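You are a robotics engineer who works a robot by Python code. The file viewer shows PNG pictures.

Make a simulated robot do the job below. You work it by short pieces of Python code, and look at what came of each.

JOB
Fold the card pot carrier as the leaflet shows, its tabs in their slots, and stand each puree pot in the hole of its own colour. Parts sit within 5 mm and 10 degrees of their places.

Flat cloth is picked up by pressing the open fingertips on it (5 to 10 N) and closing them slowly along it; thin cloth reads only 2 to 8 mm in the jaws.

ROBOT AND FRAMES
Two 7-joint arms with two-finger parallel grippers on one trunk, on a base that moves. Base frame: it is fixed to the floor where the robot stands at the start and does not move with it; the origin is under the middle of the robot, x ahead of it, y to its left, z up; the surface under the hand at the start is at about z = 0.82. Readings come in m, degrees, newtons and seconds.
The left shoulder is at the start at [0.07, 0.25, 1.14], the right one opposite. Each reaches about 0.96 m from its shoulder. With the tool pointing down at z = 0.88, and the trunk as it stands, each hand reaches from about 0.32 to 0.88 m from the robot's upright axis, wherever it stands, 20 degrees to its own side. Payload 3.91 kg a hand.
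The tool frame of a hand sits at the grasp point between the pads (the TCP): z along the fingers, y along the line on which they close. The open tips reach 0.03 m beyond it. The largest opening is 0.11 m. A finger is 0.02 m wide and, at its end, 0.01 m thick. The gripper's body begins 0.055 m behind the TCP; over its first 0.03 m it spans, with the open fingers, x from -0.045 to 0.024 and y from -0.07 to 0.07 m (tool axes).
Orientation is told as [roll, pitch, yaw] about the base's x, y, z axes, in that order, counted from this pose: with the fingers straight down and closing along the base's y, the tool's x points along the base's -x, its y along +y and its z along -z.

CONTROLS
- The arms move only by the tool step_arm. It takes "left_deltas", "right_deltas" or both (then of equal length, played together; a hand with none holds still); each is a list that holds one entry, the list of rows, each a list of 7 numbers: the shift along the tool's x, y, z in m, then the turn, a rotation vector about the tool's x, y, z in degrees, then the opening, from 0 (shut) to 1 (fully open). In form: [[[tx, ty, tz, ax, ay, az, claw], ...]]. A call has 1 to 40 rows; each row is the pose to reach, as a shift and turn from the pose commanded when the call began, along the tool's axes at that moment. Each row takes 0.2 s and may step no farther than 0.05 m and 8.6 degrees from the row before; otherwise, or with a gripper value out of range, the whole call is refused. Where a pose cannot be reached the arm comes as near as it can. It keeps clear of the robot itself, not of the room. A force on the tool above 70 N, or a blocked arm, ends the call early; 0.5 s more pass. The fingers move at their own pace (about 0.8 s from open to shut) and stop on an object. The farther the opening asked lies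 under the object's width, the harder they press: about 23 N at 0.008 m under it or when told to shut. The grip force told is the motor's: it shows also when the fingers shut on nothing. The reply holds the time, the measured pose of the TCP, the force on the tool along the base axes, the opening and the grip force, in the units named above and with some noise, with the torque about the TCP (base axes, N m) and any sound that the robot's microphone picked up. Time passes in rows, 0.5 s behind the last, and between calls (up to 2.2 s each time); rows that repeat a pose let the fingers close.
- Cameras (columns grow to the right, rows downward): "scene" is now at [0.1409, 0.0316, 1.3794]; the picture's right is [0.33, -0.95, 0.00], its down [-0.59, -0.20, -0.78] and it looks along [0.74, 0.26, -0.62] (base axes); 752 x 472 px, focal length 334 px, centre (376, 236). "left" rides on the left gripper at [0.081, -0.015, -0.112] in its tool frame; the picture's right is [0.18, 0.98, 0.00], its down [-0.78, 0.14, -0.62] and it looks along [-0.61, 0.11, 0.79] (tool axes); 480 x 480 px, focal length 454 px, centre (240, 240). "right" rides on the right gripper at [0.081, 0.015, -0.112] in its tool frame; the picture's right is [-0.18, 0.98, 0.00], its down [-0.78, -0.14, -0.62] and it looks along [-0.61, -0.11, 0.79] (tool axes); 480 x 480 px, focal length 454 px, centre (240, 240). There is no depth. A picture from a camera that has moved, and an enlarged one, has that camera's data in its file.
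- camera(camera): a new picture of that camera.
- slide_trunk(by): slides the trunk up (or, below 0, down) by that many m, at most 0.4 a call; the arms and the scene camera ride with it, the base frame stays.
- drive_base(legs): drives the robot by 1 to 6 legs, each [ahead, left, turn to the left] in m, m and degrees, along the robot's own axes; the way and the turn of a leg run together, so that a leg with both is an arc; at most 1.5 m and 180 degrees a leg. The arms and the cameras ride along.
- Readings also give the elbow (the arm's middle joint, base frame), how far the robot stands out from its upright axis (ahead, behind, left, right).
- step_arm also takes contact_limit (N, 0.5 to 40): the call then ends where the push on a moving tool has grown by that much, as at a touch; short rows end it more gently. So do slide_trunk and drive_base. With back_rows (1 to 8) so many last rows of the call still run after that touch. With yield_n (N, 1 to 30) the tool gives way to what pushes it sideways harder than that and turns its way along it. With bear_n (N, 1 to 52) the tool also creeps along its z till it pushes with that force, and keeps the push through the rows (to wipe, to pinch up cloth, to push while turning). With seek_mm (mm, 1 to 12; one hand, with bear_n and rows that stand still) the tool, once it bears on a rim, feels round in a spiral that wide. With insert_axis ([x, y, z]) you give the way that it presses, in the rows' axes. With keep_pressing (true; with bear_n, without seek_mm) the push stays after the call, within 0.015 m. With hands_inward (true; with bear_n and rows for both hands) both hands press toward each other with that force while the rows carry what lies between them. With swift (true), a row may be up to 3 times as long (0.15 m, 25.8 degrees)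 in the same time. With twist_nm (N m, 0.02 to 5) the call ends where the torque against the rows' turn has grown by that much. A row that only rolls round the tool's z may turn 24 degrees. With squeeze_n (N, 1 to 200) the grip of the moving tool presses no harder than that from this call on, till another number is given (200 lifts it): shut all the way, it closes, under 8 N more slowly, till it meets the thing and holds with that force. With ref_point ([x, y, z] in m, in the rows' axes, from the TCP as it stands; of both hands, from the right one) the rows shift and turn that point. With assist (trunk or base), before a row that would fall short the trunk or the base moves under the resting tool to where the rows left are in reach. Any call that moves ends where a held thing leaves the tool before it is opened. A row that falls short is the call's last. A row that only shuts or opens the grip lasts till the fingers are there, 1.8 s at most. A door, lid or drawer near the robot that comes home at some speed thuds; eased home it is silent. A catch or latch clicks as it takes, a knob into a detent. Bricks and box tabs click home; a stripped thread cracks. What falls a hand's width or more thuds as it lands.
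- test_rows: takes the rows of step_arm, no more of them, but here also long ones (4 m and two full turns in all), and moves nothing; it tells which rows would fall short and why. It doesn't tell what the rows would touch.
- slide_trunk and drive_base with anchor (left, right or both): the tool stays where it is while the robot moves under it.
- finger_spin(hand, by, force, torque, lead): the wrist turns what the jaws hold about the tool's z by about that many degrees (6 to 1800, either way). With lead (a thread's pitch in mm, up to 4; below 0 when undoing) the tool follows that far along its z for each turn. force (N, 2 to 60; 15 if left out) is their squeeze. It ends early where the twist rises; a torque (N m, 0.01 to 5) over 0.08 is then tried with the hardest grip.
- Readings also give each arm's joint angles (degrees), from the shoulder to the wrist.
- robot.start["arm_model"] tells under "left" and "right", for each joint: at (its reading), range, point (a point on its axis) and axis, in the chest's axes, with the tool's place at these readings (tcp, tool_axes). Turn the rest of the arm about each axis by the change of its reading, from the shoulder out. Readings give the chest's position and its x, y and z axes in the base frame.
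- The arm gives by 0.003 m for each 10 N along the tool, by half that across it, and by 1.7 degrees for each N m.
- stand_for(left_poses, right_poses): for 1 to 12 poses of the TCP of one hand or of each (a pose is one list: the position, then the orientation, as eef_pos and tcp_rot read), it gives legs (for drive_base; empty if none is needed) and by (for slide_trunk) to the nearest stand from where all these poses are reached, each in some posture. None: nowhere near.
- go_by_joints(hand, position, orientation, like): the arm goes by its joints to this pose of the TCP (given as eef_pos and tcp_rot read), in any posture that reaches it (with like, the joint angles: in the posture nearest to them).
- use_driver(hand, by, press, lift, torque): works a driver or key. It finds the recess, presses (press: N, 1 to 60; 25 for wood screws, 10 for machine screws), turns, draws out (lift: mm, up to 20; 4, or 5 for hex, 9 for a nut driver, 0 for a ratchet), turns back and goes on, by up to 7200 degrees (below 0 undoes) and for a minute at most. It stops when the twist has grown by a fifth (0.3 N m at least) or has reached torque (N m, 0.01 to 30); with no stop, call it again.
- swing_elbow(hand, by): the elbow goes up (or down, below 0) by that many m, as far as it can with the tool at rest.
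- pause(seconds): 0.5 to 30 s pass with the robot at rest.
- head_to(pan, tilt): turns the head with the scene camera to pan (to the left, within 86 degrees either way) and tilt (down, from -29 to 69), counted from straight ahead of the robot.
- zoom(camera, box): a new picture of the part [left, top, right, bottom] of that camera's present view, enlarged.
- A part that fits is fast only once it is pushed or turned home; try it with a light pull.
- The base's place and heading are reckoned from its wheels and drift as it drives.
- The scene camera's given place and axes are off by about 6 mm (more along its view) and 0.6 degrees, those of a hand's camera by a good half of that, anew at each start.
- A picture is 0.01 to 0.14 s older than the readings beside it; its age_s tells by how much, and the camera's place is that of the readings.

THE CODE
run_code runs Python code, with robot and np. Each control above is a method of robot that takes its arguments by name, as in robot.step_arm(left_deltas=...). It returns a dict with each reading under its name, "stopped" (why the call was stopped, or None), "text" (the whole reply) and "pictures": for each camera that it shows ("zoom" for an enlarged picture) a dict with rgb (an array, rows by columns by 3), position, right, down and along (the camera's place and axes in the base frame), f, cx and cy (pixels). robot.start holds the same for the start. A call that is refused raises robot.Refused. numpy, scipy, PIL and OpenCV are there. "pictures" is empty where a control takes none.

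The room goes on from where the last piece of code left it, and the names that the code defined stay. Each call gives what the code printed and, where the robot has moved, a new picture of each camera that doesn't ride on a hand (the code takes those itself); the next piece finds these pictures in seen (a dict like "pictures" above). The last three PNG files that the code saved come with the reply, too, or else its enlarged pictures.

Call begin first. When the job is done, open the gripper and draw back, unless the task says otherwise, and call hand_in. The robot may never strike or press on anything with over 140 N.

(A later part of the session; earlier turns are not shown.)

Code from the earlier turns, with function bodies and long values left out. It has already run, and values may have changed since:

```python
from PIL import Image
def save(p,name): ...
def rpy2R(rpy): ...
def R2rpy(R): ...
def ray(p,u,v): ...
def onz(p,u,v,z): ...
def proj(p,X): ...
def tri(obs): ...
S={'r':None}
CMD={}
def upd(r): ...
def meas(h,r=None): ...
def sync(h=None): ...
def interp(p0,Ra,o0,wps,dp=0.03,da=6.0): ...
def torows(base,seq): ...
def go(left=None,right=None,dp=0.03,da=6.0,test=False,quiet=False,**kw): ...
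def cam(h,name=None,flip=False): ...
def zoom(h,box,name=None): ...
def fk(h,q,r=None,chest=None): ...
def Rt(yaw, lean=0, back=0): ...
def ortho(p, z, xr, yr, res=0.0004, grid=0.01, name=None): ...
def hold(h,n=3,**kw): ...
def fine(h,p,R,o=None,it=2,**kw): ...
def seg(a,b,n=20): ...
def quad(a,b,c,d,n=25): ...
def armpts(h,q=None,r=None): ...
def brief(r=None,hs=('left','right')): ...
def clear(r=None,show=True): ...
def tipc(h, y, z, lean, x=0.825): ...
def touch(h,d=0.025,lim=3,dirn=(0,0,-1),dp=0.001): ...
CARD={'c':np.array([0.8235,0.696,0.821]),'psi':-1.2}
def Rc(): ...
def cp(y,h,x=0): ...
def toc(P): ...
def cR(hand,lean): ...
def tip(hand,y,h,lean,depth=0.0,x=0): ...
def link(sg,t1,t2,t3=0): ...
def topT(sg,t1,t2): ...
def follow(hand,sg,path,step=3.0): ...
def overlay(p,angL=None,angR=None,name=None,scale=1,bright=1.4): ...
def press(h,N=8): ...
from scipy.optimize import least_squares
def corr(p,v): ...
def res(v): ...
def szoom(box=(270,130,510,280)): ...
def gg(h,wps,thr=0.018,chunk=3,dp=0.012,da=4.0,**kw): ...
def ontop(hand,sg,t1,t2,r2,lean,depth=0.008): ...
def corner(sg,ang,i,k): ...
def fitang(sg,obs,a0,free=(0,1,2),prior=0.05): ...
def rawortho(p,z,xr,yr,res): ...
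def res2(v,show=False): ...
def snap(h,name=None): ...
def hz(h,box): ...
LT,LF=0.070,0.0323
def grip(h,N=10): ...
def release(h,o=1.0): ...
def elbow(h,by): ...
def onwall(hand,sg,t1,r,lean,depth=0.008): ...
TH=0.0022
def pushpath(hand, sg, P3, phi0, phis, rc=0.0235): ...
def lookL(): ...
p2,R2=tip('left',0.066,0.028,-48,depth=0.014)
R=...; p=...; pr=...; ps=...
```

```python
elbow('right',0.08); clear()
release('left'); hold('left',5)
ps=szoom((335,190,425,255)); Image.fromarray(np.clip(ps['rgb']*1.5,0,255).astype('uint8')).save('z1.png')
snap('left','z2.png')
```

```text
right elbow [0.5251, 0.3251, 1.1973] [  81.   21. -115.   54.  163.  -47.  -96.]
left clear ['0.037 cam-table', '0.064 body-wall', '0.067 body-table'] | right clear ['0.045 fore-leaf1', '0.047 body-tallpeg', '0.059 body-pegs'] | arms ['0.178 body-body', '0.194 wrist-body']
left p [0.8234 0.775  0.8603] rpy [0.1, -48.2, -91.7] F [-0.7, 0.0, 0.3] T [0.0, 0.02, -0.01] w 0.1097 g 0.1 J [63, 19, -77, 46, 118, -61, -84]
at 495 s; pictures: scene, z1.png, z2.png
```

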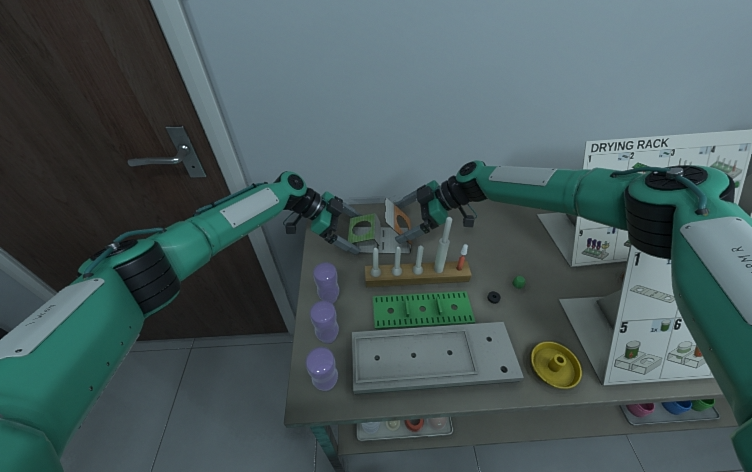

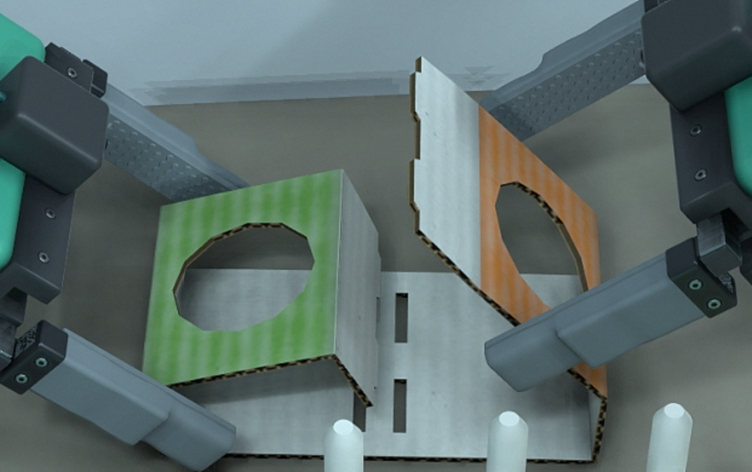

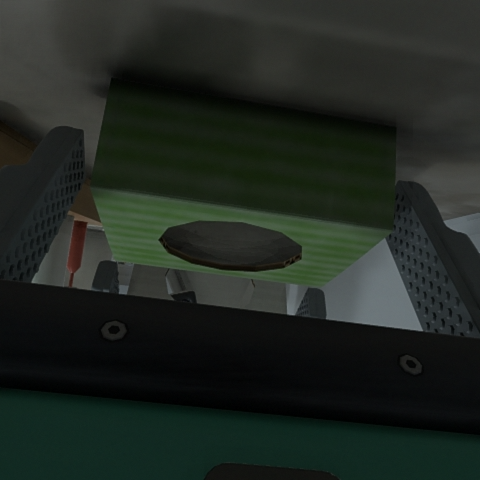

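```python
def fitall(obs,aL,aR,freeL=(0,1,2),freeR=(0,1,2)):
    c0=CARD['c'].copy(); ps0=CARD['psi']; aL=np.array(aL,float); aR=np.array(aR,float); nl=len(freeL)
    def setv(v):
        CARD['c']=c0+[v[0]*1e-3,v[1]*1e-3,0]; CARD['psi']=ps0+v[2]
        a=aL.copy(); b=aR.copy(); a[list(freeL)]+=v[3:3+nl]; b[list(freeR)]+=v[3+nl:]; return a,b
    def f(v):
        a,b=setv(v); o=[]
        for p,sg,i,k,uv in obs:
            X=cp(sg*0.0074,0,k*0.0223) if i=='s' else corner(sg,a if sg>0 else b,i,k)
            o.append(proj(p,X)-uv)
        return np.concatenate(o+[v[:3]*0.3,v[3:]*0.1])
    s=least_squares(f,np.zeros(3+nl+len(freeR))); a,b=setv(s.x)
    print('c',CARD['c'],'psi %.2f'%CARD['psi'],'L',np.round(a,1),'R',np.round(b,1),'res',np.round(s.fun[:2*len(obs)]))
    return a,b
cprev=CARD['c'].copy()
aL,aR=fitall([(ps,-1,3,1,(420,58)),(ps,-1,3,-1,(418,234)),(ps,-1,1,-1,(604,398)),(ps,-1,0,-1,(598,458)),(ps,-1,1,1,(596,219)),
 (ps,1,2,-1,(334,357)),(ps,1,2,1,(341,171)),(ps,1,1,1,(163,208)),(ps,1,3,-1,(370,405)),(ps,-1,'s',1,(401,317)),(ps,-1,'s',-1,(400,406))],(86,76,88),(87,43,0),freeR=(0,1))
CARD['c'][0]=0.8220
p,R=ontop('right',-1,aR[0],aR[1],0.048,52,depth=0.012); print(p,meas('right')[0])
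```

```text
c [0.8214 0.6925 0.8225] psi -1.40 L [83.  80.  84.2] R [88.7 42.2  0. ] res [-2. -3. -1. -1.  4.  3.  0.  6. -0. -8. -0. -0.  0. -4. -2. -3.  1.  3.
 -0.  2. -0.  3.]
[0.8205 0.6311 0.9041] [0.8202 0.632  0.9024]
at 495 s; pictures: none, as the robot has not moved
```

```python
grip('right',15)
sync('left')
p,R=tip('left',0.085,0.10,-35); p2,R2=tip('left',0.05,0.15,-12)
gg('left',[(CMD['left'][0]+[0,0.012,0.03],None,None),(p,R,None),(p2,R2,None)],chunk=8,thr=0.0)
go(left=[(None,None,0.02,4)],quiet=True)
p,R=tip('left',-0.015,0.145,-12); gg('left',[(p,R,None)],chunk=2,thr=0.02); fine('left',p,R)
ps=szoom((320,150,440,250)); pl=snap('left')
overlay(ps,aL,aR,'z1.png'); overlay(pl,aL,aR,'z2.png',scale=2)
```

```text
right p [0.8203 0.6321 0.9028] rpy [-0.1, -52.2, 88.2] F [-0.5, 0.4, 1.8] T [0.0, -0.03, -0.01] w 0.0912 g 13.4 J [81, 21, -115, 54, 163, -47, -95]
left p [0.8216 0.7463 1.0025] rpy [0.3, -11.8, -91.3] F [0.2, 0.5, 0.7] T [0.01, -0.01, 0.0] w 0.1097 g 0.0 J [87, 14, -96, 60, 99, -74, -48]
left clear ['0.073 body-wall', '0.091 fore-wall', '0.099 wrist-wall'] | right clear ['0.043 fore-leaf1', '0.047 body-tallpeg', '0.058 body-pegs'] | arms ['0.139 body-body', '0.147 body-wrist']
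left p [0.8209 0.6826 0.9983] rpy [0.1, -12.0, -91.4] F [-0.4, 0.6, 0.0] T [0.0, 0.0, 0.03] w 0.0012 g 0.0 J [85, 6, -95, 53, 98, -74, -46]
left clear ['0.078 body-wall', '0.096 fore-wall', '0.104 wrist-wall'] | right clear ['0.045 fore-leaf1', '0.047 body-tallpeg', '0.059 body-pegs'] | arms ['0.090 body-body', '0.091 body-wrist']
left p [0.8219 0.6822 0.9959] rpy [-0.4, -11.9, -91.3] F [0.0, 0.4, 0.1] T [0.03, 0.01, 0.0] w 0.0012 g 0.1 J [85, 6, -95, 52, 98, -75, -47]
at 512 s; pictures: scene, z1.png, z2.png
```

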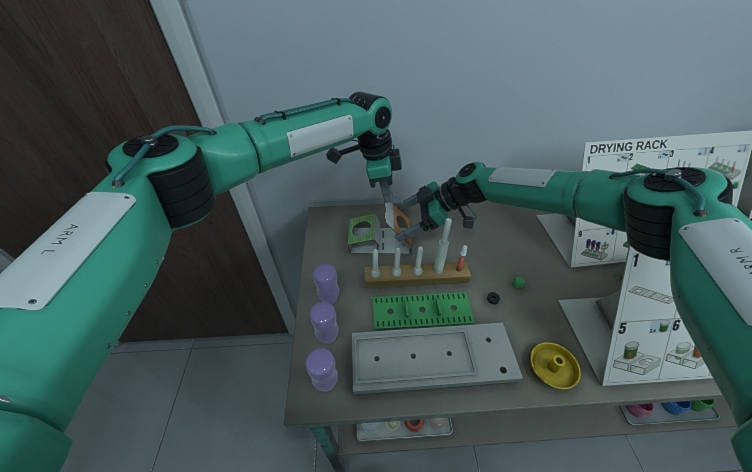

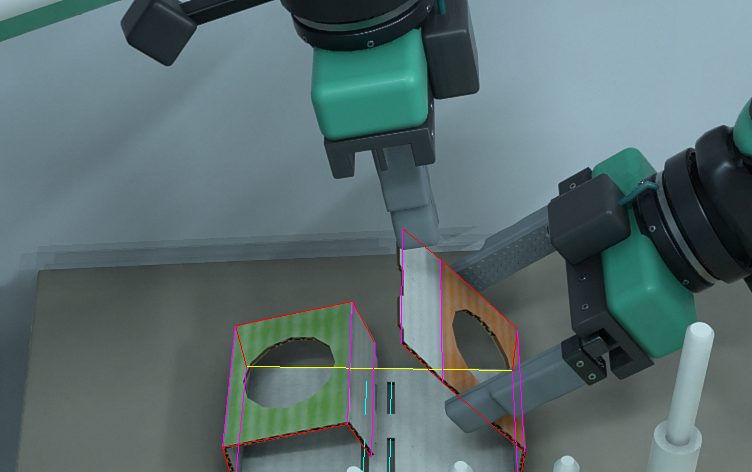

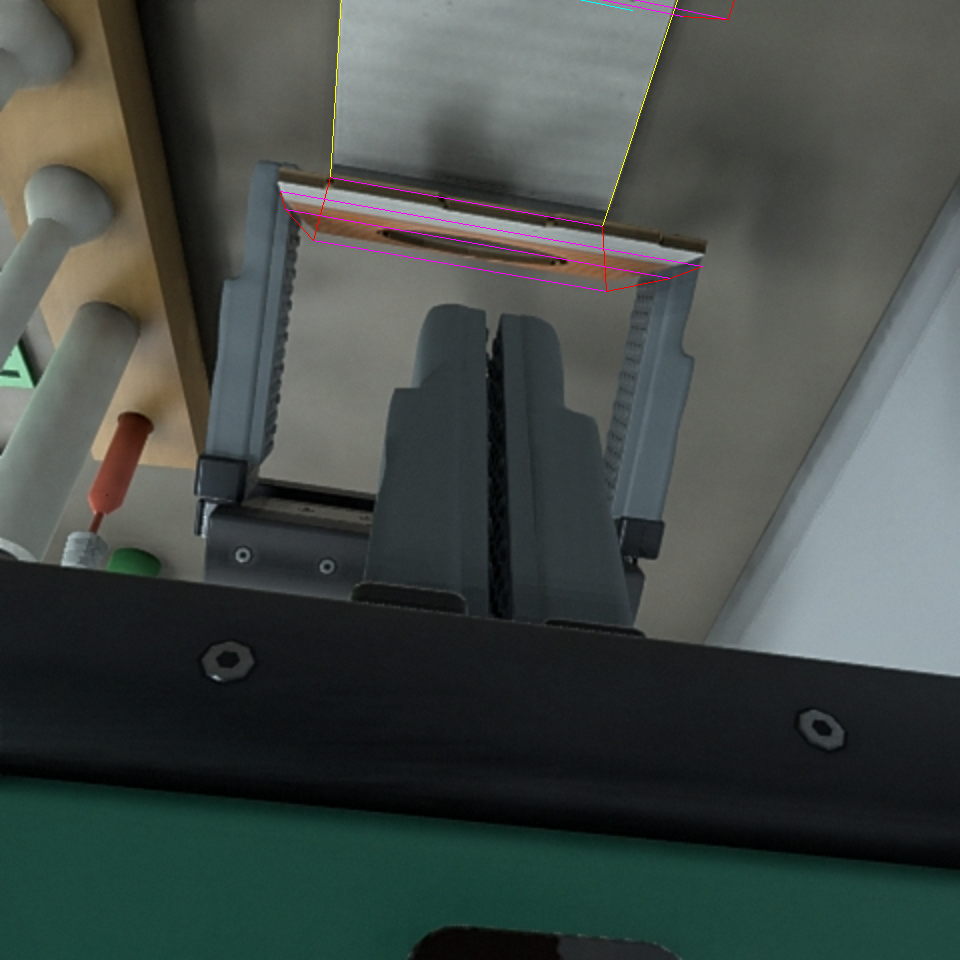

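```python
def pushpath2(hand,sg,P3,phi0,phis,lam,rc=0.0235):
    W=[]; l=np.radians(lam); M=np.array([[np.cos(l),-np.sin(l)],[np.sin(l),np.cos(l)]]); f0=np.radians(phi0-lam)
    s0=0.022*np.cos(f0)+TH*np.sin(f0)+0.010; s1=-rc-0.010
    for ph in phis:
        f=np.radians(ph-lam); n=np.array([np.sin(f),-np.cos(f)]); d=np.array([np.cos(f),np.sin(f)])
        if ph-lam<=180:
            sc=s0+(s1-s0)*max(0,(ph-phi0))/(180+lam-phi0)
            r=min(LF,(TH*n[0]-(sc-0.010))/(-d[0])); h=r*d[1]+TH*n[1]
        else:
            q=rc*d+TH*n; sc=q[0]-0.010; h=q[1]
        q=P3+M@[sc,h]
        p,R=tip(hand,sg*q[0],q[1],sg*lam); W.append((p,R,None))
    return W
P3R=link(-1,*aR)[2]*[-1,1]+[-0.0025,0.0005]; phi0=aR[0]+aR[1]; print(P3R,phi0)
W=pushpath2('left',-1,P3R,phi0,np.linspace(phi0,192,17),12)
print([np.round(toc(w[0]+0.03*w[1][:,2])[1:]*1000,1).tolist() for w in W])
sync('left')
go(left=[(W[0][0]+[0,-0.004,0.020],W[0][1],None),(W[0][0]+[0,-0.003,0.003],W[0][1],None)],dp=0.008,contact_limit=8); m=clear()
if m>0.02 and not S['r']['stopped']:
    go(left=W,contact_limit=12); brief(hs=['right']); clear()
overlay(szoom((330,170,440,250)),aL,(aR[0],aR[1],192-phi0),'z1.png')
```

```text
[0.0304 0.0876] 130.90716112317017
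[[-27.5, 107.7], [-25.2, 108.0], [-23.0, 107.8], [-20.9, 107.4], [-18.8, 106.7], [-16.8, 105.7], [-14.8, 104.6], [-12.8, 103.3], [-10.9, 101.8], [-9.1, 99.9], [-7.4, 97.6], [-5.7, 95.3], [-3.9, 92.8], [-2.2, 90.4], [-0.6, 87.9], [1.1, 85.3], [2.8, 82.8]]
left p [0.8222 0.6701 0.9635] rpy [0.2, -12.3, -91.3] F [-0.1, 0.5, 0.2] T [0.02, 0.02, 0.0] w 0.0012 g 0.0 J [82, 4, -94, 49, 96, -72, -47]
left clear ['0.077 body-wall', '0.095 fore-wall', '0.103 wrist-wall'] | right clear ['0.045 fore-leaf1', '0.047 body-tallpeg', '0.060 body-pegs'] | arms ['0.056 body-body', '0.061 body-wrist']
left p [0.8223 0.703  0.9353] rpy [0.2, -12.4, -91.3] F [0.6, -2.6, 3.1] T [-0.01, 0.03, 0.02] w 0.0011 g 0.0 J [81, 8, -96, 52, 97, -70, -49]
right p [0.8216 0.6326 0.9027] rpy [0.1, -51.9, 88.3] F [0.1, 1.3, -0.2] T [-0.15, -0.04, 0.01] w 0.0912 g 12.6 J [81, 21, -115, 54, 163, -47, -95]
left clear ['0.075 body-wall', '0.085 body-pegs', '0.092 fore-wall'] | right clear ['0.044 fore-leaf1', '0.047 body-tallpeg', '0.059 body-pegs'] | arms ['0.067 body-body', '0.081 body-wrist']
at 518 s; pictures: scene, z1.png
```

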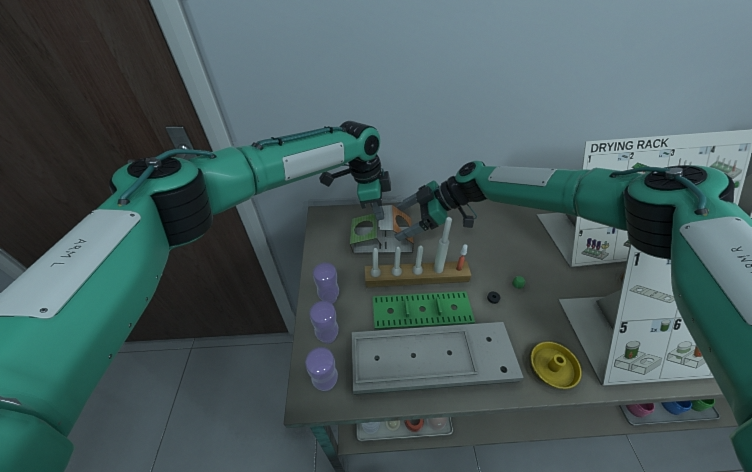

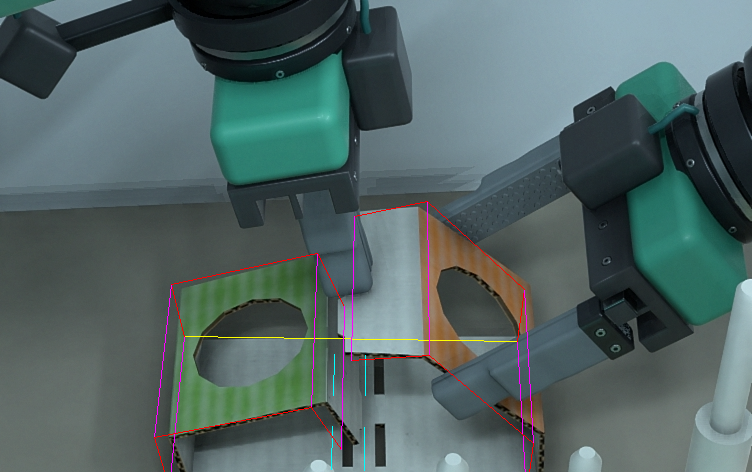

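```python
ps=szoom((335,195,425,255)); Image.fromarray(np.clip(ps['rgb']*1.5,0,255).astype('uint8')).save('z1.png')
overlay(snap('right'),None,(aR[0],aR[1],192-phi0),'z2.png')
```

```text
at 518 s; pictures: z1.png, z2.png
```

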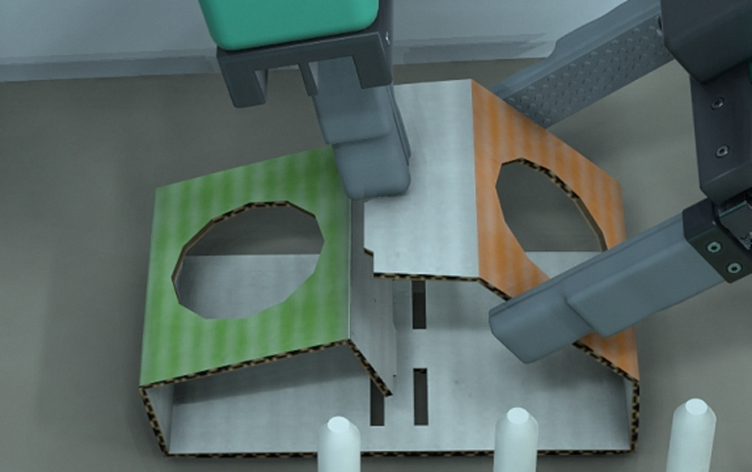

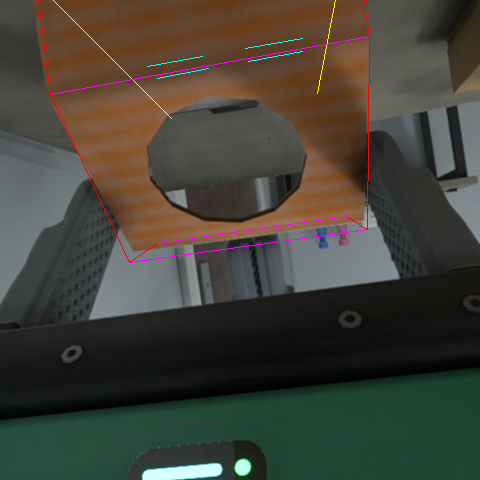

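```python
P3old=cp(*link(-1,*aR)[2])
aL,aR=fitall([(ps,-1,2,1,(471,82)),(ps,-1,2,-1,(479,278)),(ps,-1,3,-1,(374,274)),(ps,-1,1,-1,(636,381)),(ps,-1,0,-1,(632,451)),(ps,-1,1,1,(619,183)),
 (ps,1,2,-1,(349,342)),(ps,1,1,-1,(142,388)),(ps,1,0,-1,(164,455)),(ps,1,1,1,(158,189)),(ps,1,3,-1,(389,395)),(ps,-1,'s',-1,(420,397)),(ps,1,'s',-1,(377,397))],aL,(aR[0],aR[1],45))
CARD['c'][0]=0.8220
print(cp(*link(-1,*aR)[2])-P3old)
P3R=link(-1,*aR)[2]*[-1,1]+[-0.0025,0.0005]; phi0=aR[0]+aR[1]; print(P3R,phi0,aR.sum())
W=pushpath2('left',-1,P3R,phi0,np.arange(196,232.1,4),12)
print(toc(CMD['left'][0]+0.03*CMD['left'][1][:,2]),[np.round(toc(w[0]+0.03*w[1][:,2])[1:]*1000,1).tolist() for w in W])
go(left=W,contact_limit=12); brief(hs=['right']); clear()
overlay(szoom((335,195,425,255)),aL,(aR[0],aR[1],232-phi0),'z1.png')
```

```text
c [0.8242 0.6866 0.8225] psi 0.22 L [82.7 79.3 85.5] R [93.9 43.7 40.5] res [-1. -4.  1.  5.  1.  0.  2.  3.  5.  2. -3. -3.  2. -2. -0. -1. -3. -0.
 -3. -6.  0.  1. -0.  1. -1.  1.]
[ 0.0009  0.003  -0.0058]
[0.0215 0.0818] 137.57500413769134 178.08742144282886
[0.0001 0.0087 0.0828] [[11.5, 75.4], [11.1, 73.8], [10.7, 72.2], [10.1, 70.7], [9.4, 69.2], [8.6, 67.7], [7.7, 66.3], [6.7, 65.0], [5.6, 63.8], [4.5, 62.6]]
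left p [0.8225 0.6971 0.9145] rpy [0.3, -12.2, -90.0] F [-0.9, 1.7, 2.7] T [0.0, 0.01, 0.0] w 0.0014 g 0.9 J [79, 6, -97, 50, 96, -68, -48]
right p [0.8213 0.6324 0.9037] rpy [0.0, -51.9, 88.3] F [0.4, -1.6, 0.3] T [-0.15, 0.0, 0.0] w 0.0912 g 12.9 J [81, 21, -115, 54, 163, -47, -95]
left clear ['0.071 body-pegs', '0.075 body-wall', '0.093 fore-wall'] | right clear ['0.044 fore-leaf1', '0.048 body-tallpeg', '0.060 body-pegs'] | arms ['0.054 body-body', '0.069 wrist-body']
at 520 s; pictures: scene, z1.png
```

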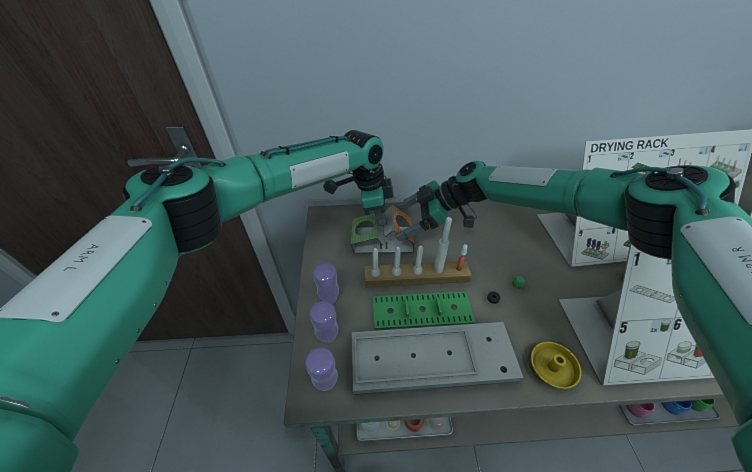

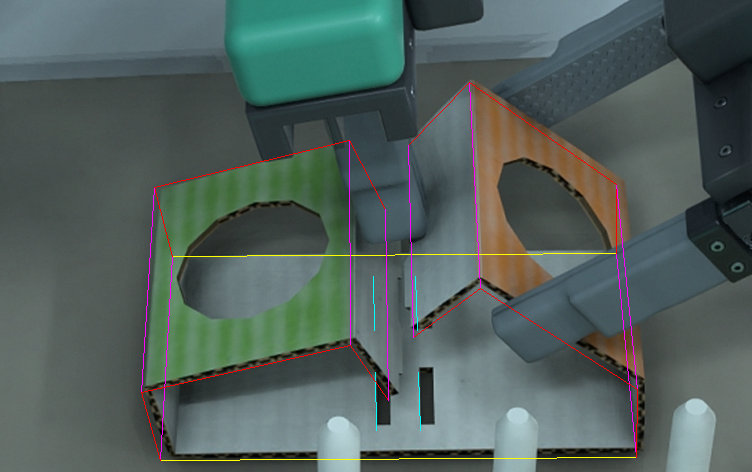

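```python
W=pushpath2('left',-1,P3R,phi0,np.arange(236,268.1,4),12)
go(left=W,contact_limit=12); brief(hs=['right']); clear()
hold('left',15,quiet=True)
overlay(szoom((335,195,425,255)),aL,(aR[0],aR[1],268-phi0),'z1.png')
Wend=CMD['left']
go(left=[(Wend[0]+[0,0.016,0.008],None,None),(Wend[0]+[0,0.028,0.022],None,None),(None,None,None,4)],dp=0.005)
ps=szoom((335,195,425,255)); overlay(ps,aL,(aR[0],aR[1],88),'z2.png'); Image.fromarray(np.clip(ps['rgb']*1.5,0,255).astype('uint8')).save('z3.png')
```

```text
left p [0.8228 0.6849 0.9087] rpy [0.3, -12.1, -90.0] F [0.3, 3.0, -0.4] T [0.07, -0.02, -0.01] w 0.0013 g 0.0 J [78, 4, -96, 48, 95, -68, -48]
right p [0.8219 0.6318 0.903 ] rpy [-0.1, -51.9, 88.2] F [-0.4, -2.9, -0.1] T [-0.08, 0.01, 0.03] w 0.0912 g 13.4 J [81, 22, -115, 54, 163, -47, -95]
left clear ['0.066 body-pegs', '0.076 body-wall', '0.094 fore-wall'] | right clear ['0.043 fore-leaf1', '0.048 body-tallpeg', '0.060 body-pegs'] | arms ['0.041 body-body', '0.056 wrist-body']
left p [0.8219 0.712  0.9296] rpy [0.3, -12.3, -90.0] F [-0.9, -0.2, 0.5] T [0.0, 0.0, 0.0] w 0.0013 g 0.1 J [80, 9, -97, 53, 96, -69, -48]
at 528 s; pictures: scene, z1.png, z2.png, z3.png
```

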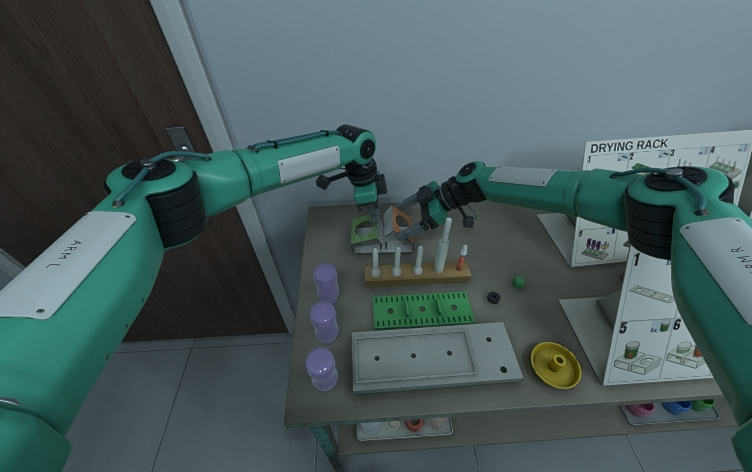

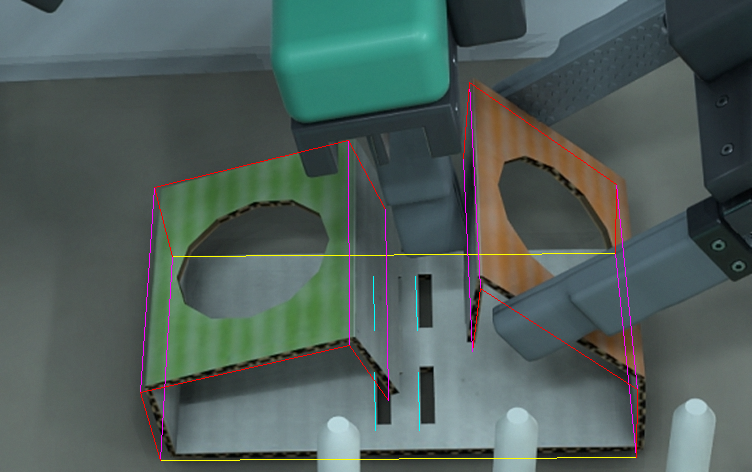

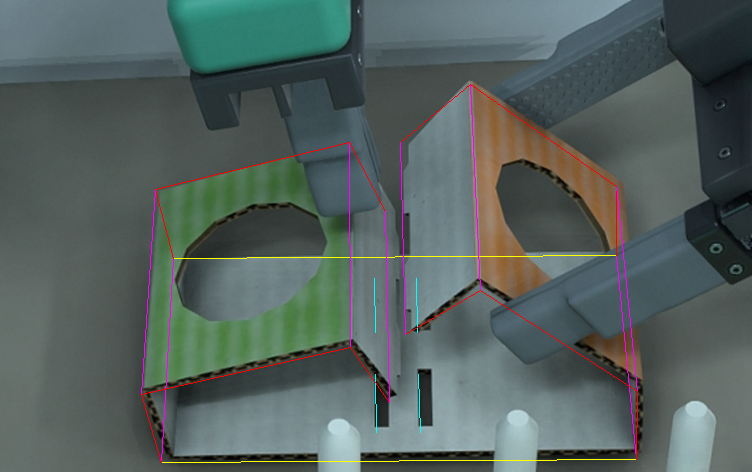

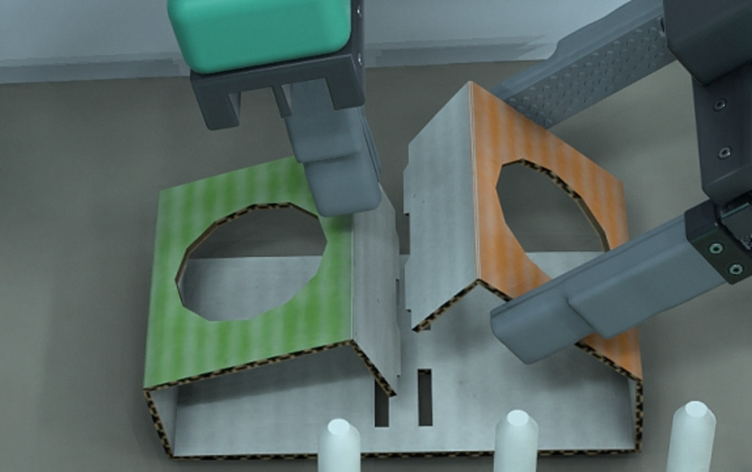

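```python
sync('left')
p,R=tip('left',0.05,0.11,-25); gg('left',[(CMD['left'][0]+[0,0.005,0.03],None,None),(p,R,None)],chunk=8,thr=0.0)
release('left'); release('right')
CARD['psi']=-0.2; CARD['c']=np.array([0.8225,0.6862,0.8225])
p,R=onwall('left',1,83,0.075,-50,depth=0.0); gg('left',[(p,R,None)],chunk=8,thr=0.0); hold('left',2,quiet=True)
ps=szoom((335,195,425,255)); overlay(ps,aL,(88,44,90),'z1.png'); pl=snap('left'); overlay(pl,aL,None,'z2.png',scale=2)
```

```text
left p [0.823  0.7512 0.9602] rpy [0.1, -25.1, -89.9] F [-0.1, -1.3, 0.0] T [0.05, 0.0, -0.02] w 0.0013 g 0.1 J [79, 19, -90, 60, 102, -65, -54]
left clear ['0.071 body-wall', '0.088 fore-wall', '0.096 wrist-wall'] | right clear ['0.045 fore-leaf1', '0.048 body-tallpeg', '0.060 body-pegs'] | arms ['0.136 body-body', '0.152 body-wrist']
left p [0.8229 0.7937 0.9178] rpy [0.3, -50.0, -90.4] F [0.8, -0.3, -0.4] T [0.0, 0.02, -0.01] w 0.1101 g 0.1 J [65, 25, -75, 55, 119, -61, -79]
left clear ['0.066 body-wall', '0.081 fore-wall', '0.087 cam-table'] | right clear ['0.042 fore-leaf1', '0.046 body-tallpeg', '0.059 body-pegs'] | arms ['0.196 body-body', '0.215 body-wrist']
at 536 s; pictures: scene, z1.png, z2.png
```

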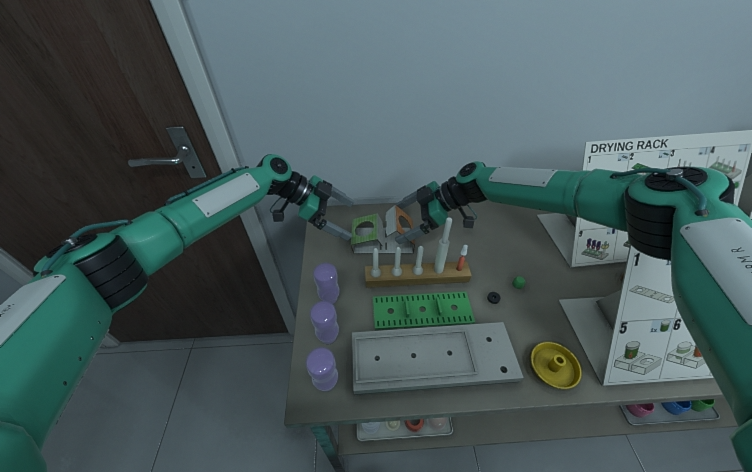

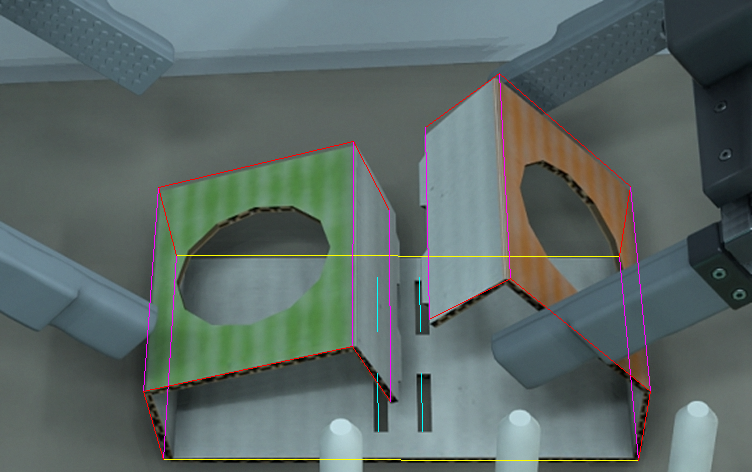

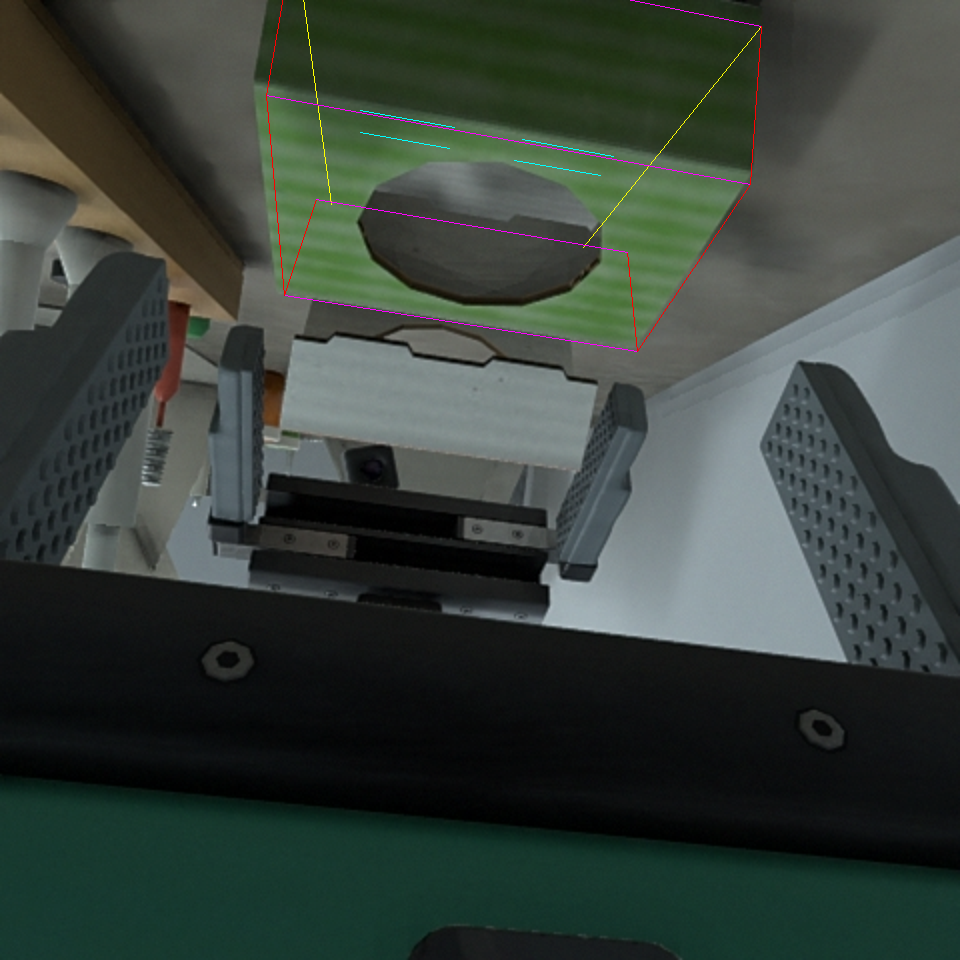

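```python
CARD['c']=np.array([0.8212,0.6860,0.8225])
p,R=onwall('left',1,83.5,0.016,-50,depth=0.009); gg('left',[(p,R,None)],chunk=3,thr=0.0); fine('left',p,R)
grip('left',12)
aR=np.array([88.5,44.5,90])
p,R=ontop('right',-1,aR[0],aR[1],0.046,48,depth=0.014); fine('right',p,R); clear()
ps=szoom((335,195,425,255)); overlay(ps,aL,aR,'z1.png'); pr=snap('right'); overlay(pr,None,aR,'z2.png',scale=2)
```

```text
left p [0.8213 0.7801 0.853 ] rpy [0.2, -50.1, -90.3] F [-0.4, -0.3, 0.4] T [0.0, 0.0, 0.0] w 0.1101 g 0.0 J [61, 20, -76, 46, 120, -60, -86]
left clear ['0.023 cam-table', '0.056 body-table', '0.057 wrist-table'] | right clear ['0.043 fore-leaf1', '0.047 body-tallpeg', '0.059 body-pegs'] | arms ['0.188 body-body', '0.206 wrist-body']
left p [0.8218 0.78   0.8517] rpy [-0.5, -50.0, -89.7] F [0.5, -0.2, -0.7] T [-0.04, 0.02, 0.02] w 0.1101 g 0.0 J [61, 19, -76, 46, 120, -60, -86]
left p [0.8223 0.7792 0.8526] rpy [-0.3, -49.6, -89.9] F [-0.7, 0.8, -0.1] T [-0.01, -0.02, -0.02] w 0.0917 g 12.0 J [61, 19, -76, 46, 119, -60, -85]
right p [0.8197 0.6281 0.9011] rpy [-0.5, -48.1, 90.2] F [-0.2, 0.4, 0.1] T [0.02, 0.01, -0.02] w 0.1101 g 0.1 J [81, 21, -115, 55, 157, -48, -93]
left clear ['0.024 cam-table', '0.056 body-table', '0.057 wrist-table'] | right clear ['0.048 body-tallpeg', '0.048 fore-leaf1', '0.061 body-pegs'] | arms ['0.190 body-body', '0.206 wrist-body']
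at 543 s; pictures: scene, z1.png, z2.png
```

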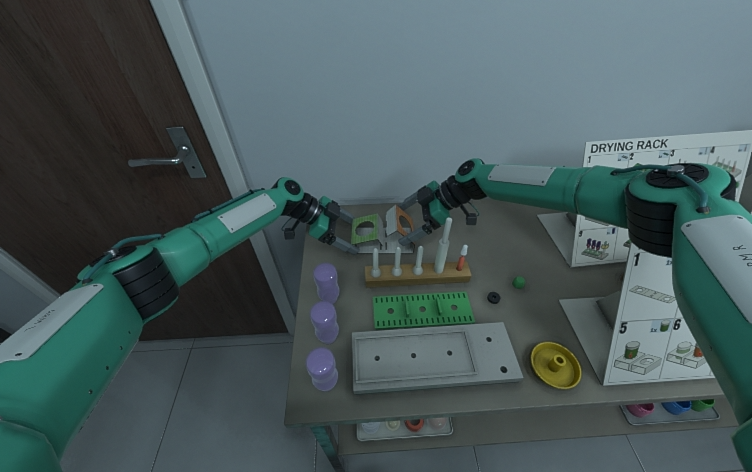

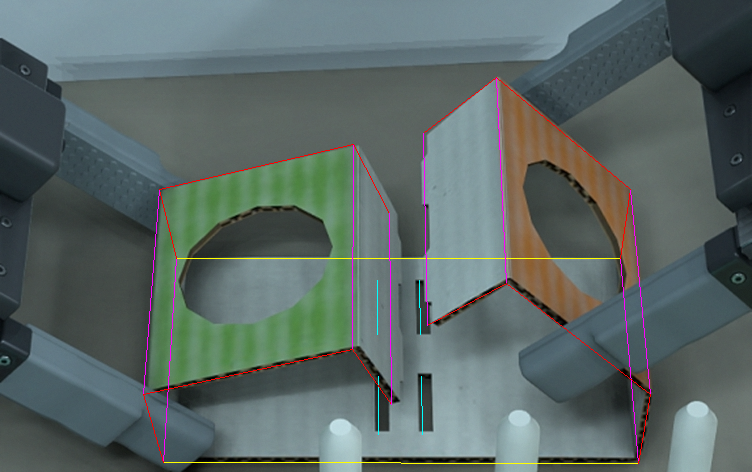

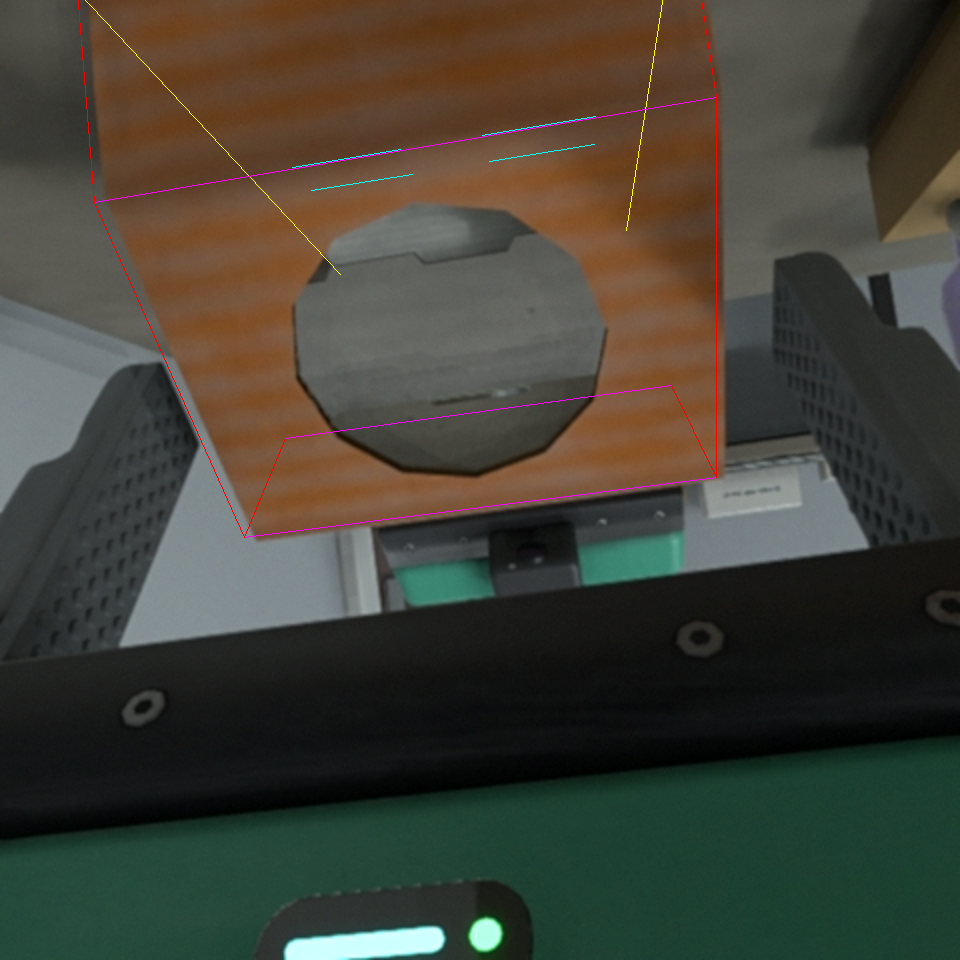

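```python
go(right=[(CMD['right'][0]+[0.001,0,0],None,None)],quiet=True)
if grip('right',16):
    gg('right',follow('right',-1,[(88.5,44.5),(66,82)],step=2.5),chunk=8,thr=0.015); brief(hs=['left'])
    overlay(szoom((335,195,435,260)),aL,(66,82,90),'z1.png')
    ok=gg('right',follow('right',-1,[(66,82),(57,116)],step=2.0),chunk=9,thr=0.02,contact_limit=12); brief(hs=['left'])
    hold('right',20,quiet=True)
    overlay(szoom((335,195,435,260)),aL,(57,116,90),'z2.png')
    if ok:
        gg('right',follow('right',-1,[(57,116),(68,95),(83,81)],step=2.5),chunk=9,thr=0.015); brief(hs=['left'])
        release('right'); hold('right',5,quiet=True)
        ps=szoom((335,195,435,260)); overlay(ps,aL,(83,81,90),'z3.png')
```

```text
right p [0.8204 0.6258 0.9013] rpy [-0.4, -48.2, 90.0] F [1.5, -0.5, 0.6] T [-0.01, -0.06, -0.07] w 0.091 g 15.5 J [80, 22, -112, 54, 154, -48, -91]
right p [0.8196 0.6253 0.8924] rpy [-0.2, -33.3, 89.8] F [0.6, 3.9, -0.8] T [0.2, -0.06, -0.04] w 0.091 g 15.1 J [82, 19, -113, 56, 134, -49, -73]
left clear ['0.024 cam-table', '0.057 body-table', '0.058 wrist-table'] | right clear ['0.047 body-tallpeg', '0.058 body-pegs', '0.062 fore-tallpeg'] | arms ['0.172 body-body', '0.188 wrist-body']
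left p [0.8219 0.7791 0.8526] rpy [-0.4, -49.7, -90.0] F [-0.4, -3.5, 0.7] T [-0.08, 0.0, -0.07] w 0.0917 g 11.3 J [61, 19, -76, 46, 120, -60, -86]
right p [0.8196 0.6356 0.8747] rpy [-0.2, -8.3, 89.8] F [3.1, 1.2, 3.3] T [0.02, 0.18, -0.01] w 0.091 g 15.4 J [88, 8, -126, 52, 119, -56, -54]
left clear ['0.025 cam-table', '0.057 body-table', '0.058 wrist-table'] | right clear ['0.052 fore-tallpeg', '0.052 body-pegs', '0.067 body-tallpeg'] | arms ['0.129 body-body', '0.138 body-wrist']
left p [0.8214 0.7812 0.8521] rpy [-0.1, -49.7, -90.3] F [-1.4, -0.7, -0.2] T [-0.03, -0.1, -0.12] w 0.0917 g 11.5 J [61, 19, -76, 46, 119, -60, -86]
right p [0.8197 0.6442 0.8845] rpy [-0.1, -17.2, 89.9] F [2.5, -2.0, 1.4] T [-0.1, 0.0, -0.08] w 0.091 g 15.4 J [86, 12, -119, 54, 122, -53, -59]
left clear ['0.025 cam-table', '0.057 body-table', '0.058 wrist-table'] | right clear ['0.054 fore-tallpeg', '0.055 body-pegs', '0.064 body-tallpeg'] | arms ['0.133 body-body', '0.148 body-wrist']
left p [0.8214 0.7816 0.852 ] rpy [-0.4, -49.7, -90.0] F [0.2, 1.2, -0.2] T [0.04, -0.02, -0.03] w 0.0917 g 10.6 J [61, 19, -76, 46, 119, -60, -85]
at 563 s; pictures: scene, z1.png, z2.png, z3.png
```

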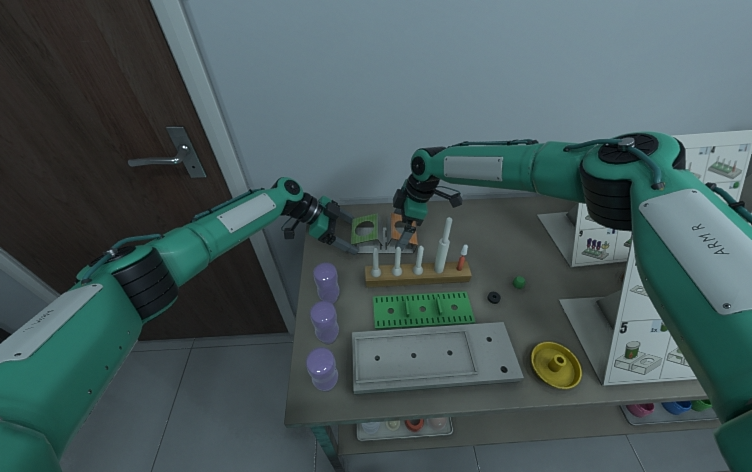

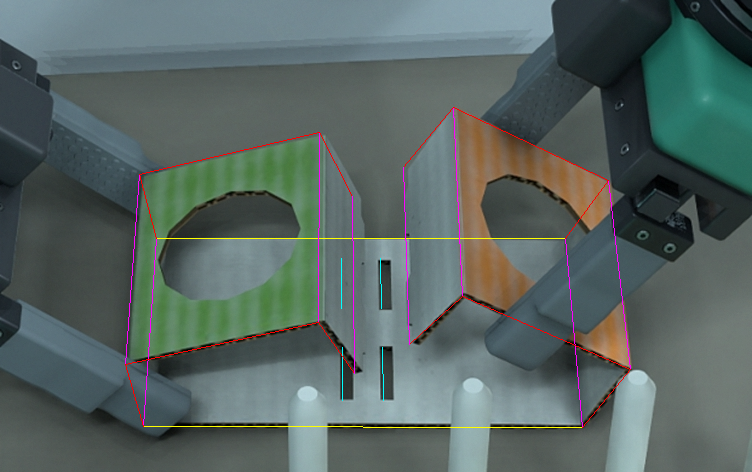

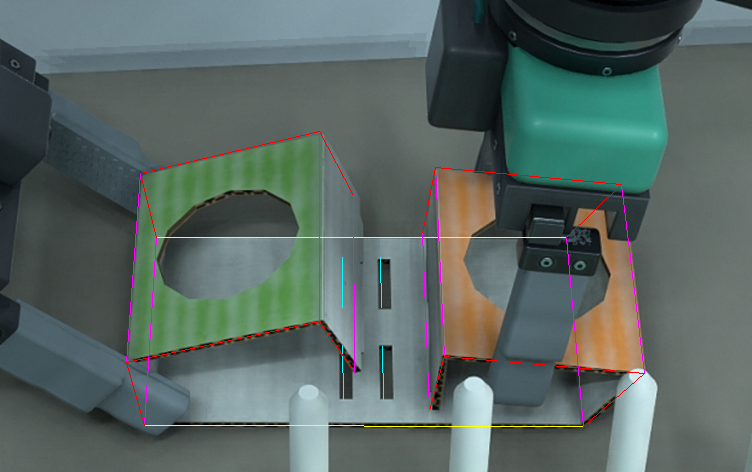

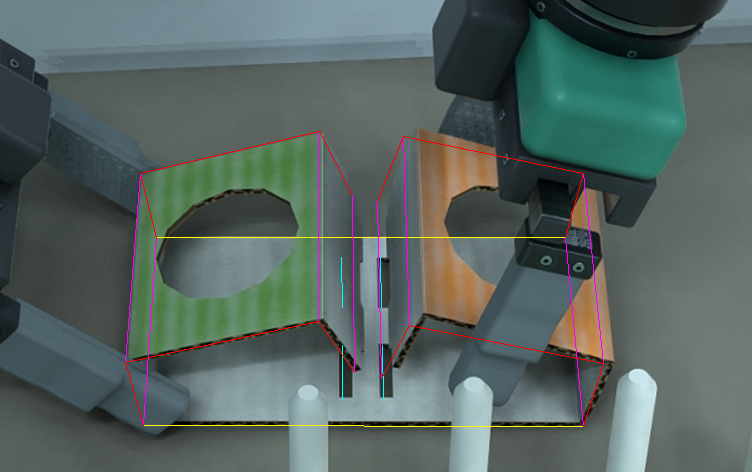

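```python
aL,aR=fitall([(ps,-1,2,1,(419,130)),(ps,-1,2,-1,(426,316)),(ps,-1,3,-1,(397,367)),(ps,-1,1,-1,(610,363)),(ps,-1,0,-1,(583,424)),
 (ps,1,2,-1,(321,321)),(ps,1,2,1,(321,133)),(ps,1,1,1,(142,174)),(ps,1,3,-1,(358,370)),(ps,-1,'s',-1,(386,371)),(ps,-1,'s',1,(384,283))],aL,(78,82,90))
CARD['c'][0]=0.8208; CARD['psi']=-0.1
p,R=ontop('right',-1,aR[0],aR[1],0.048,180-aR[0]-aR[1]+12.5,depth=0.012); gg('right',[(p,R,None)]); fine('right',p,R)
grip('right',13)
go(right=follow('right',-1,[tuple(aR[:2]),(86,82),(87,87)],step=1.5),contact_limit=8); hold('right',3,quiet=True); brief(hs=['left'])
def lookR():
    ps=szoom((355,215,415,255)); Image.fromarray(np.clip(ps['rgb']*1.5,0,255).astype('uint8')).save('z1.png')
    q=hz('right',[120,70,340,290]); Image.fromarray(np.clip(q['rgb']*1.5,0,255).astype('uint8')).save('z2.png')
lookR()
```

```text
c [0.8219 0.6853 0.8225] psi -0.30 L [82.3 80.4 83.3] R [78.  81.9 94.4] res [-1. -4. -1. -0. -0.  2.  3.  0.  2.  1. -0. -0.  0. -1. -1. -2.  0.  1.
 -1.  2. -1. -0.]
right p [0.8214 0.6359 0.8867] rpy [-0.1, -32.2, 90.0] F [1.0, 0.8, 0.5] T [0.0, 0.01, -0.03] w 0.11 g 0.1 J [81, 18, -110, 55, 130, -50, -71]
left clear ['0.023 cam-table', '0.055 body-table', '0.056 wrist-table'] | right clear ['0.050 body-tallpeg', '0.054 fore-tallpeg', '0.055 body-pegs'] | arms ['0.159 body-body', '0.175 wrist-body']
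right p [0.8206 0.6355 0.8879] rpy [0.0, -32.7, 90.0] F [1.1, -0.6, 0.5] T [-0.02, 0.02, 0.01] w 0.11 g 0.1 J [81, 18, -110, 55, 130, -50, -71]
right p [0.8203 0.6353 0.8882] rpy [-0.5, -32.7, 90.0] F [1.8, 0.4, 0.4] T [0.02, 0.0, -0.04] w 0.091 g 13.4 J [81, 19, -110, 56, 130, -50, -71]
right p [0.8193 0.6477 0.8789] rpy [-0.1, -18.2, 89.9] F [0.5, -0.5, 0.9] T [-0.02, -0.07, 0.03] w 0.091 g 13.6 J [85, 12, -118, 54, 122, -53, -59]
left p [0.8216 0.7813 0.8521] rpy [-0.4, -49.7, -90.0] F [-1.4, 0.5, 0.1] T [0.02, 0.0, -0.1] w 0.0917 g 11.6 J [62, 19, -76, 46, 119, -60, -85]
at 570 s; pictures: scene, z1.png, z2.png
```

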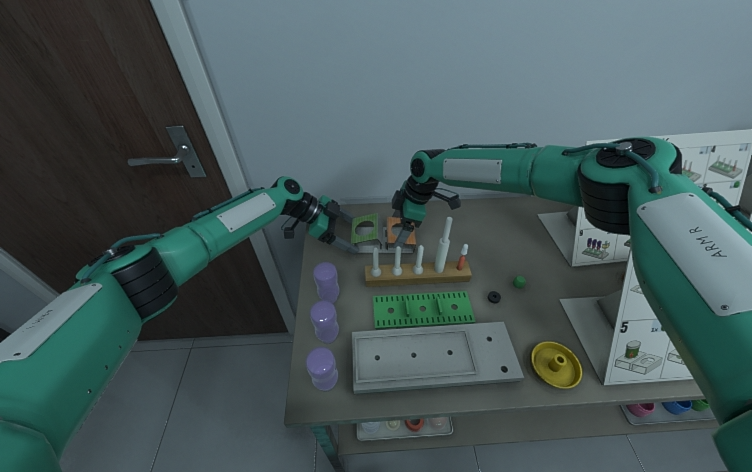

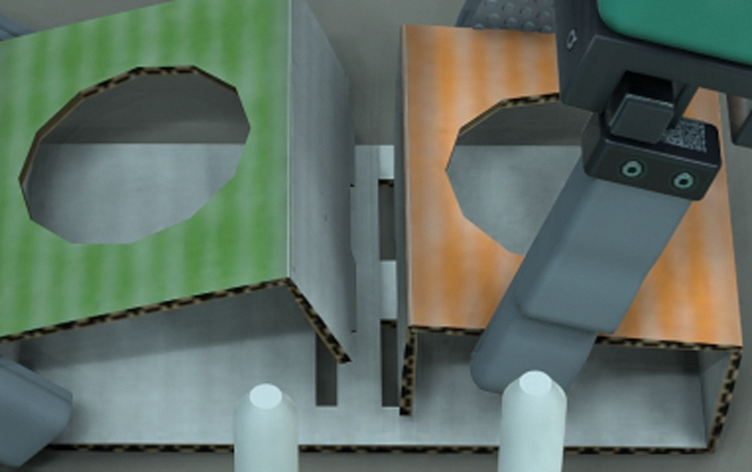

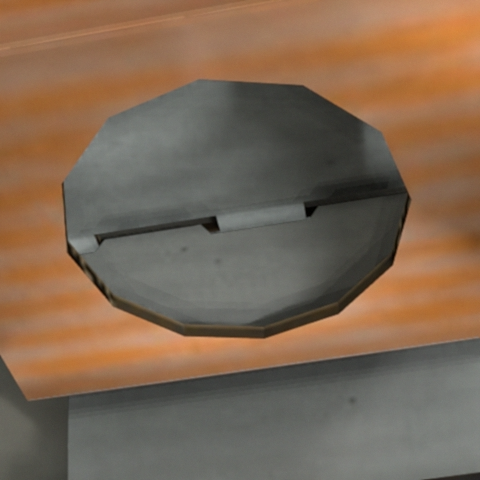

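```python
go(right=follow('right',-1,[(87,87),(92.5,81.5)],step=0.6),contact_limit=6); hold('right',3); brief(hs=['left'])
lookR()
```

```text
right p [0.8195 0.6508 0.8773] rpy [-0.1, -18.4, 89.9] F [1.2, -0.7, 1.0] T [-0.07, -0.06, -0.07] w 0.091 g 13.8 J [85, 11, -118, 54, 121, -53, -59]
right p [0.8194 0.6509 0.8773] rpy [-0.1, -18.4, 89.9] F [2.2, -1.6, 0.0] T [-0.05, -0.05, -0.03] w 0.091 g 13.4 J [85, 11, -118, 54, 121, -53, -59]
left p [0.8212 0.7815 0.852 ] rpy [-0.4, -49.7, -90.1] F [-1.5, 0.2, -0.4] T [0.01, 0.02, -0.17] w 0.0917 g 11.7 J [62, 19, -76, 46, 119, -60, -85]
at 573 s; pictures: scene, z1.png, z2.png
```

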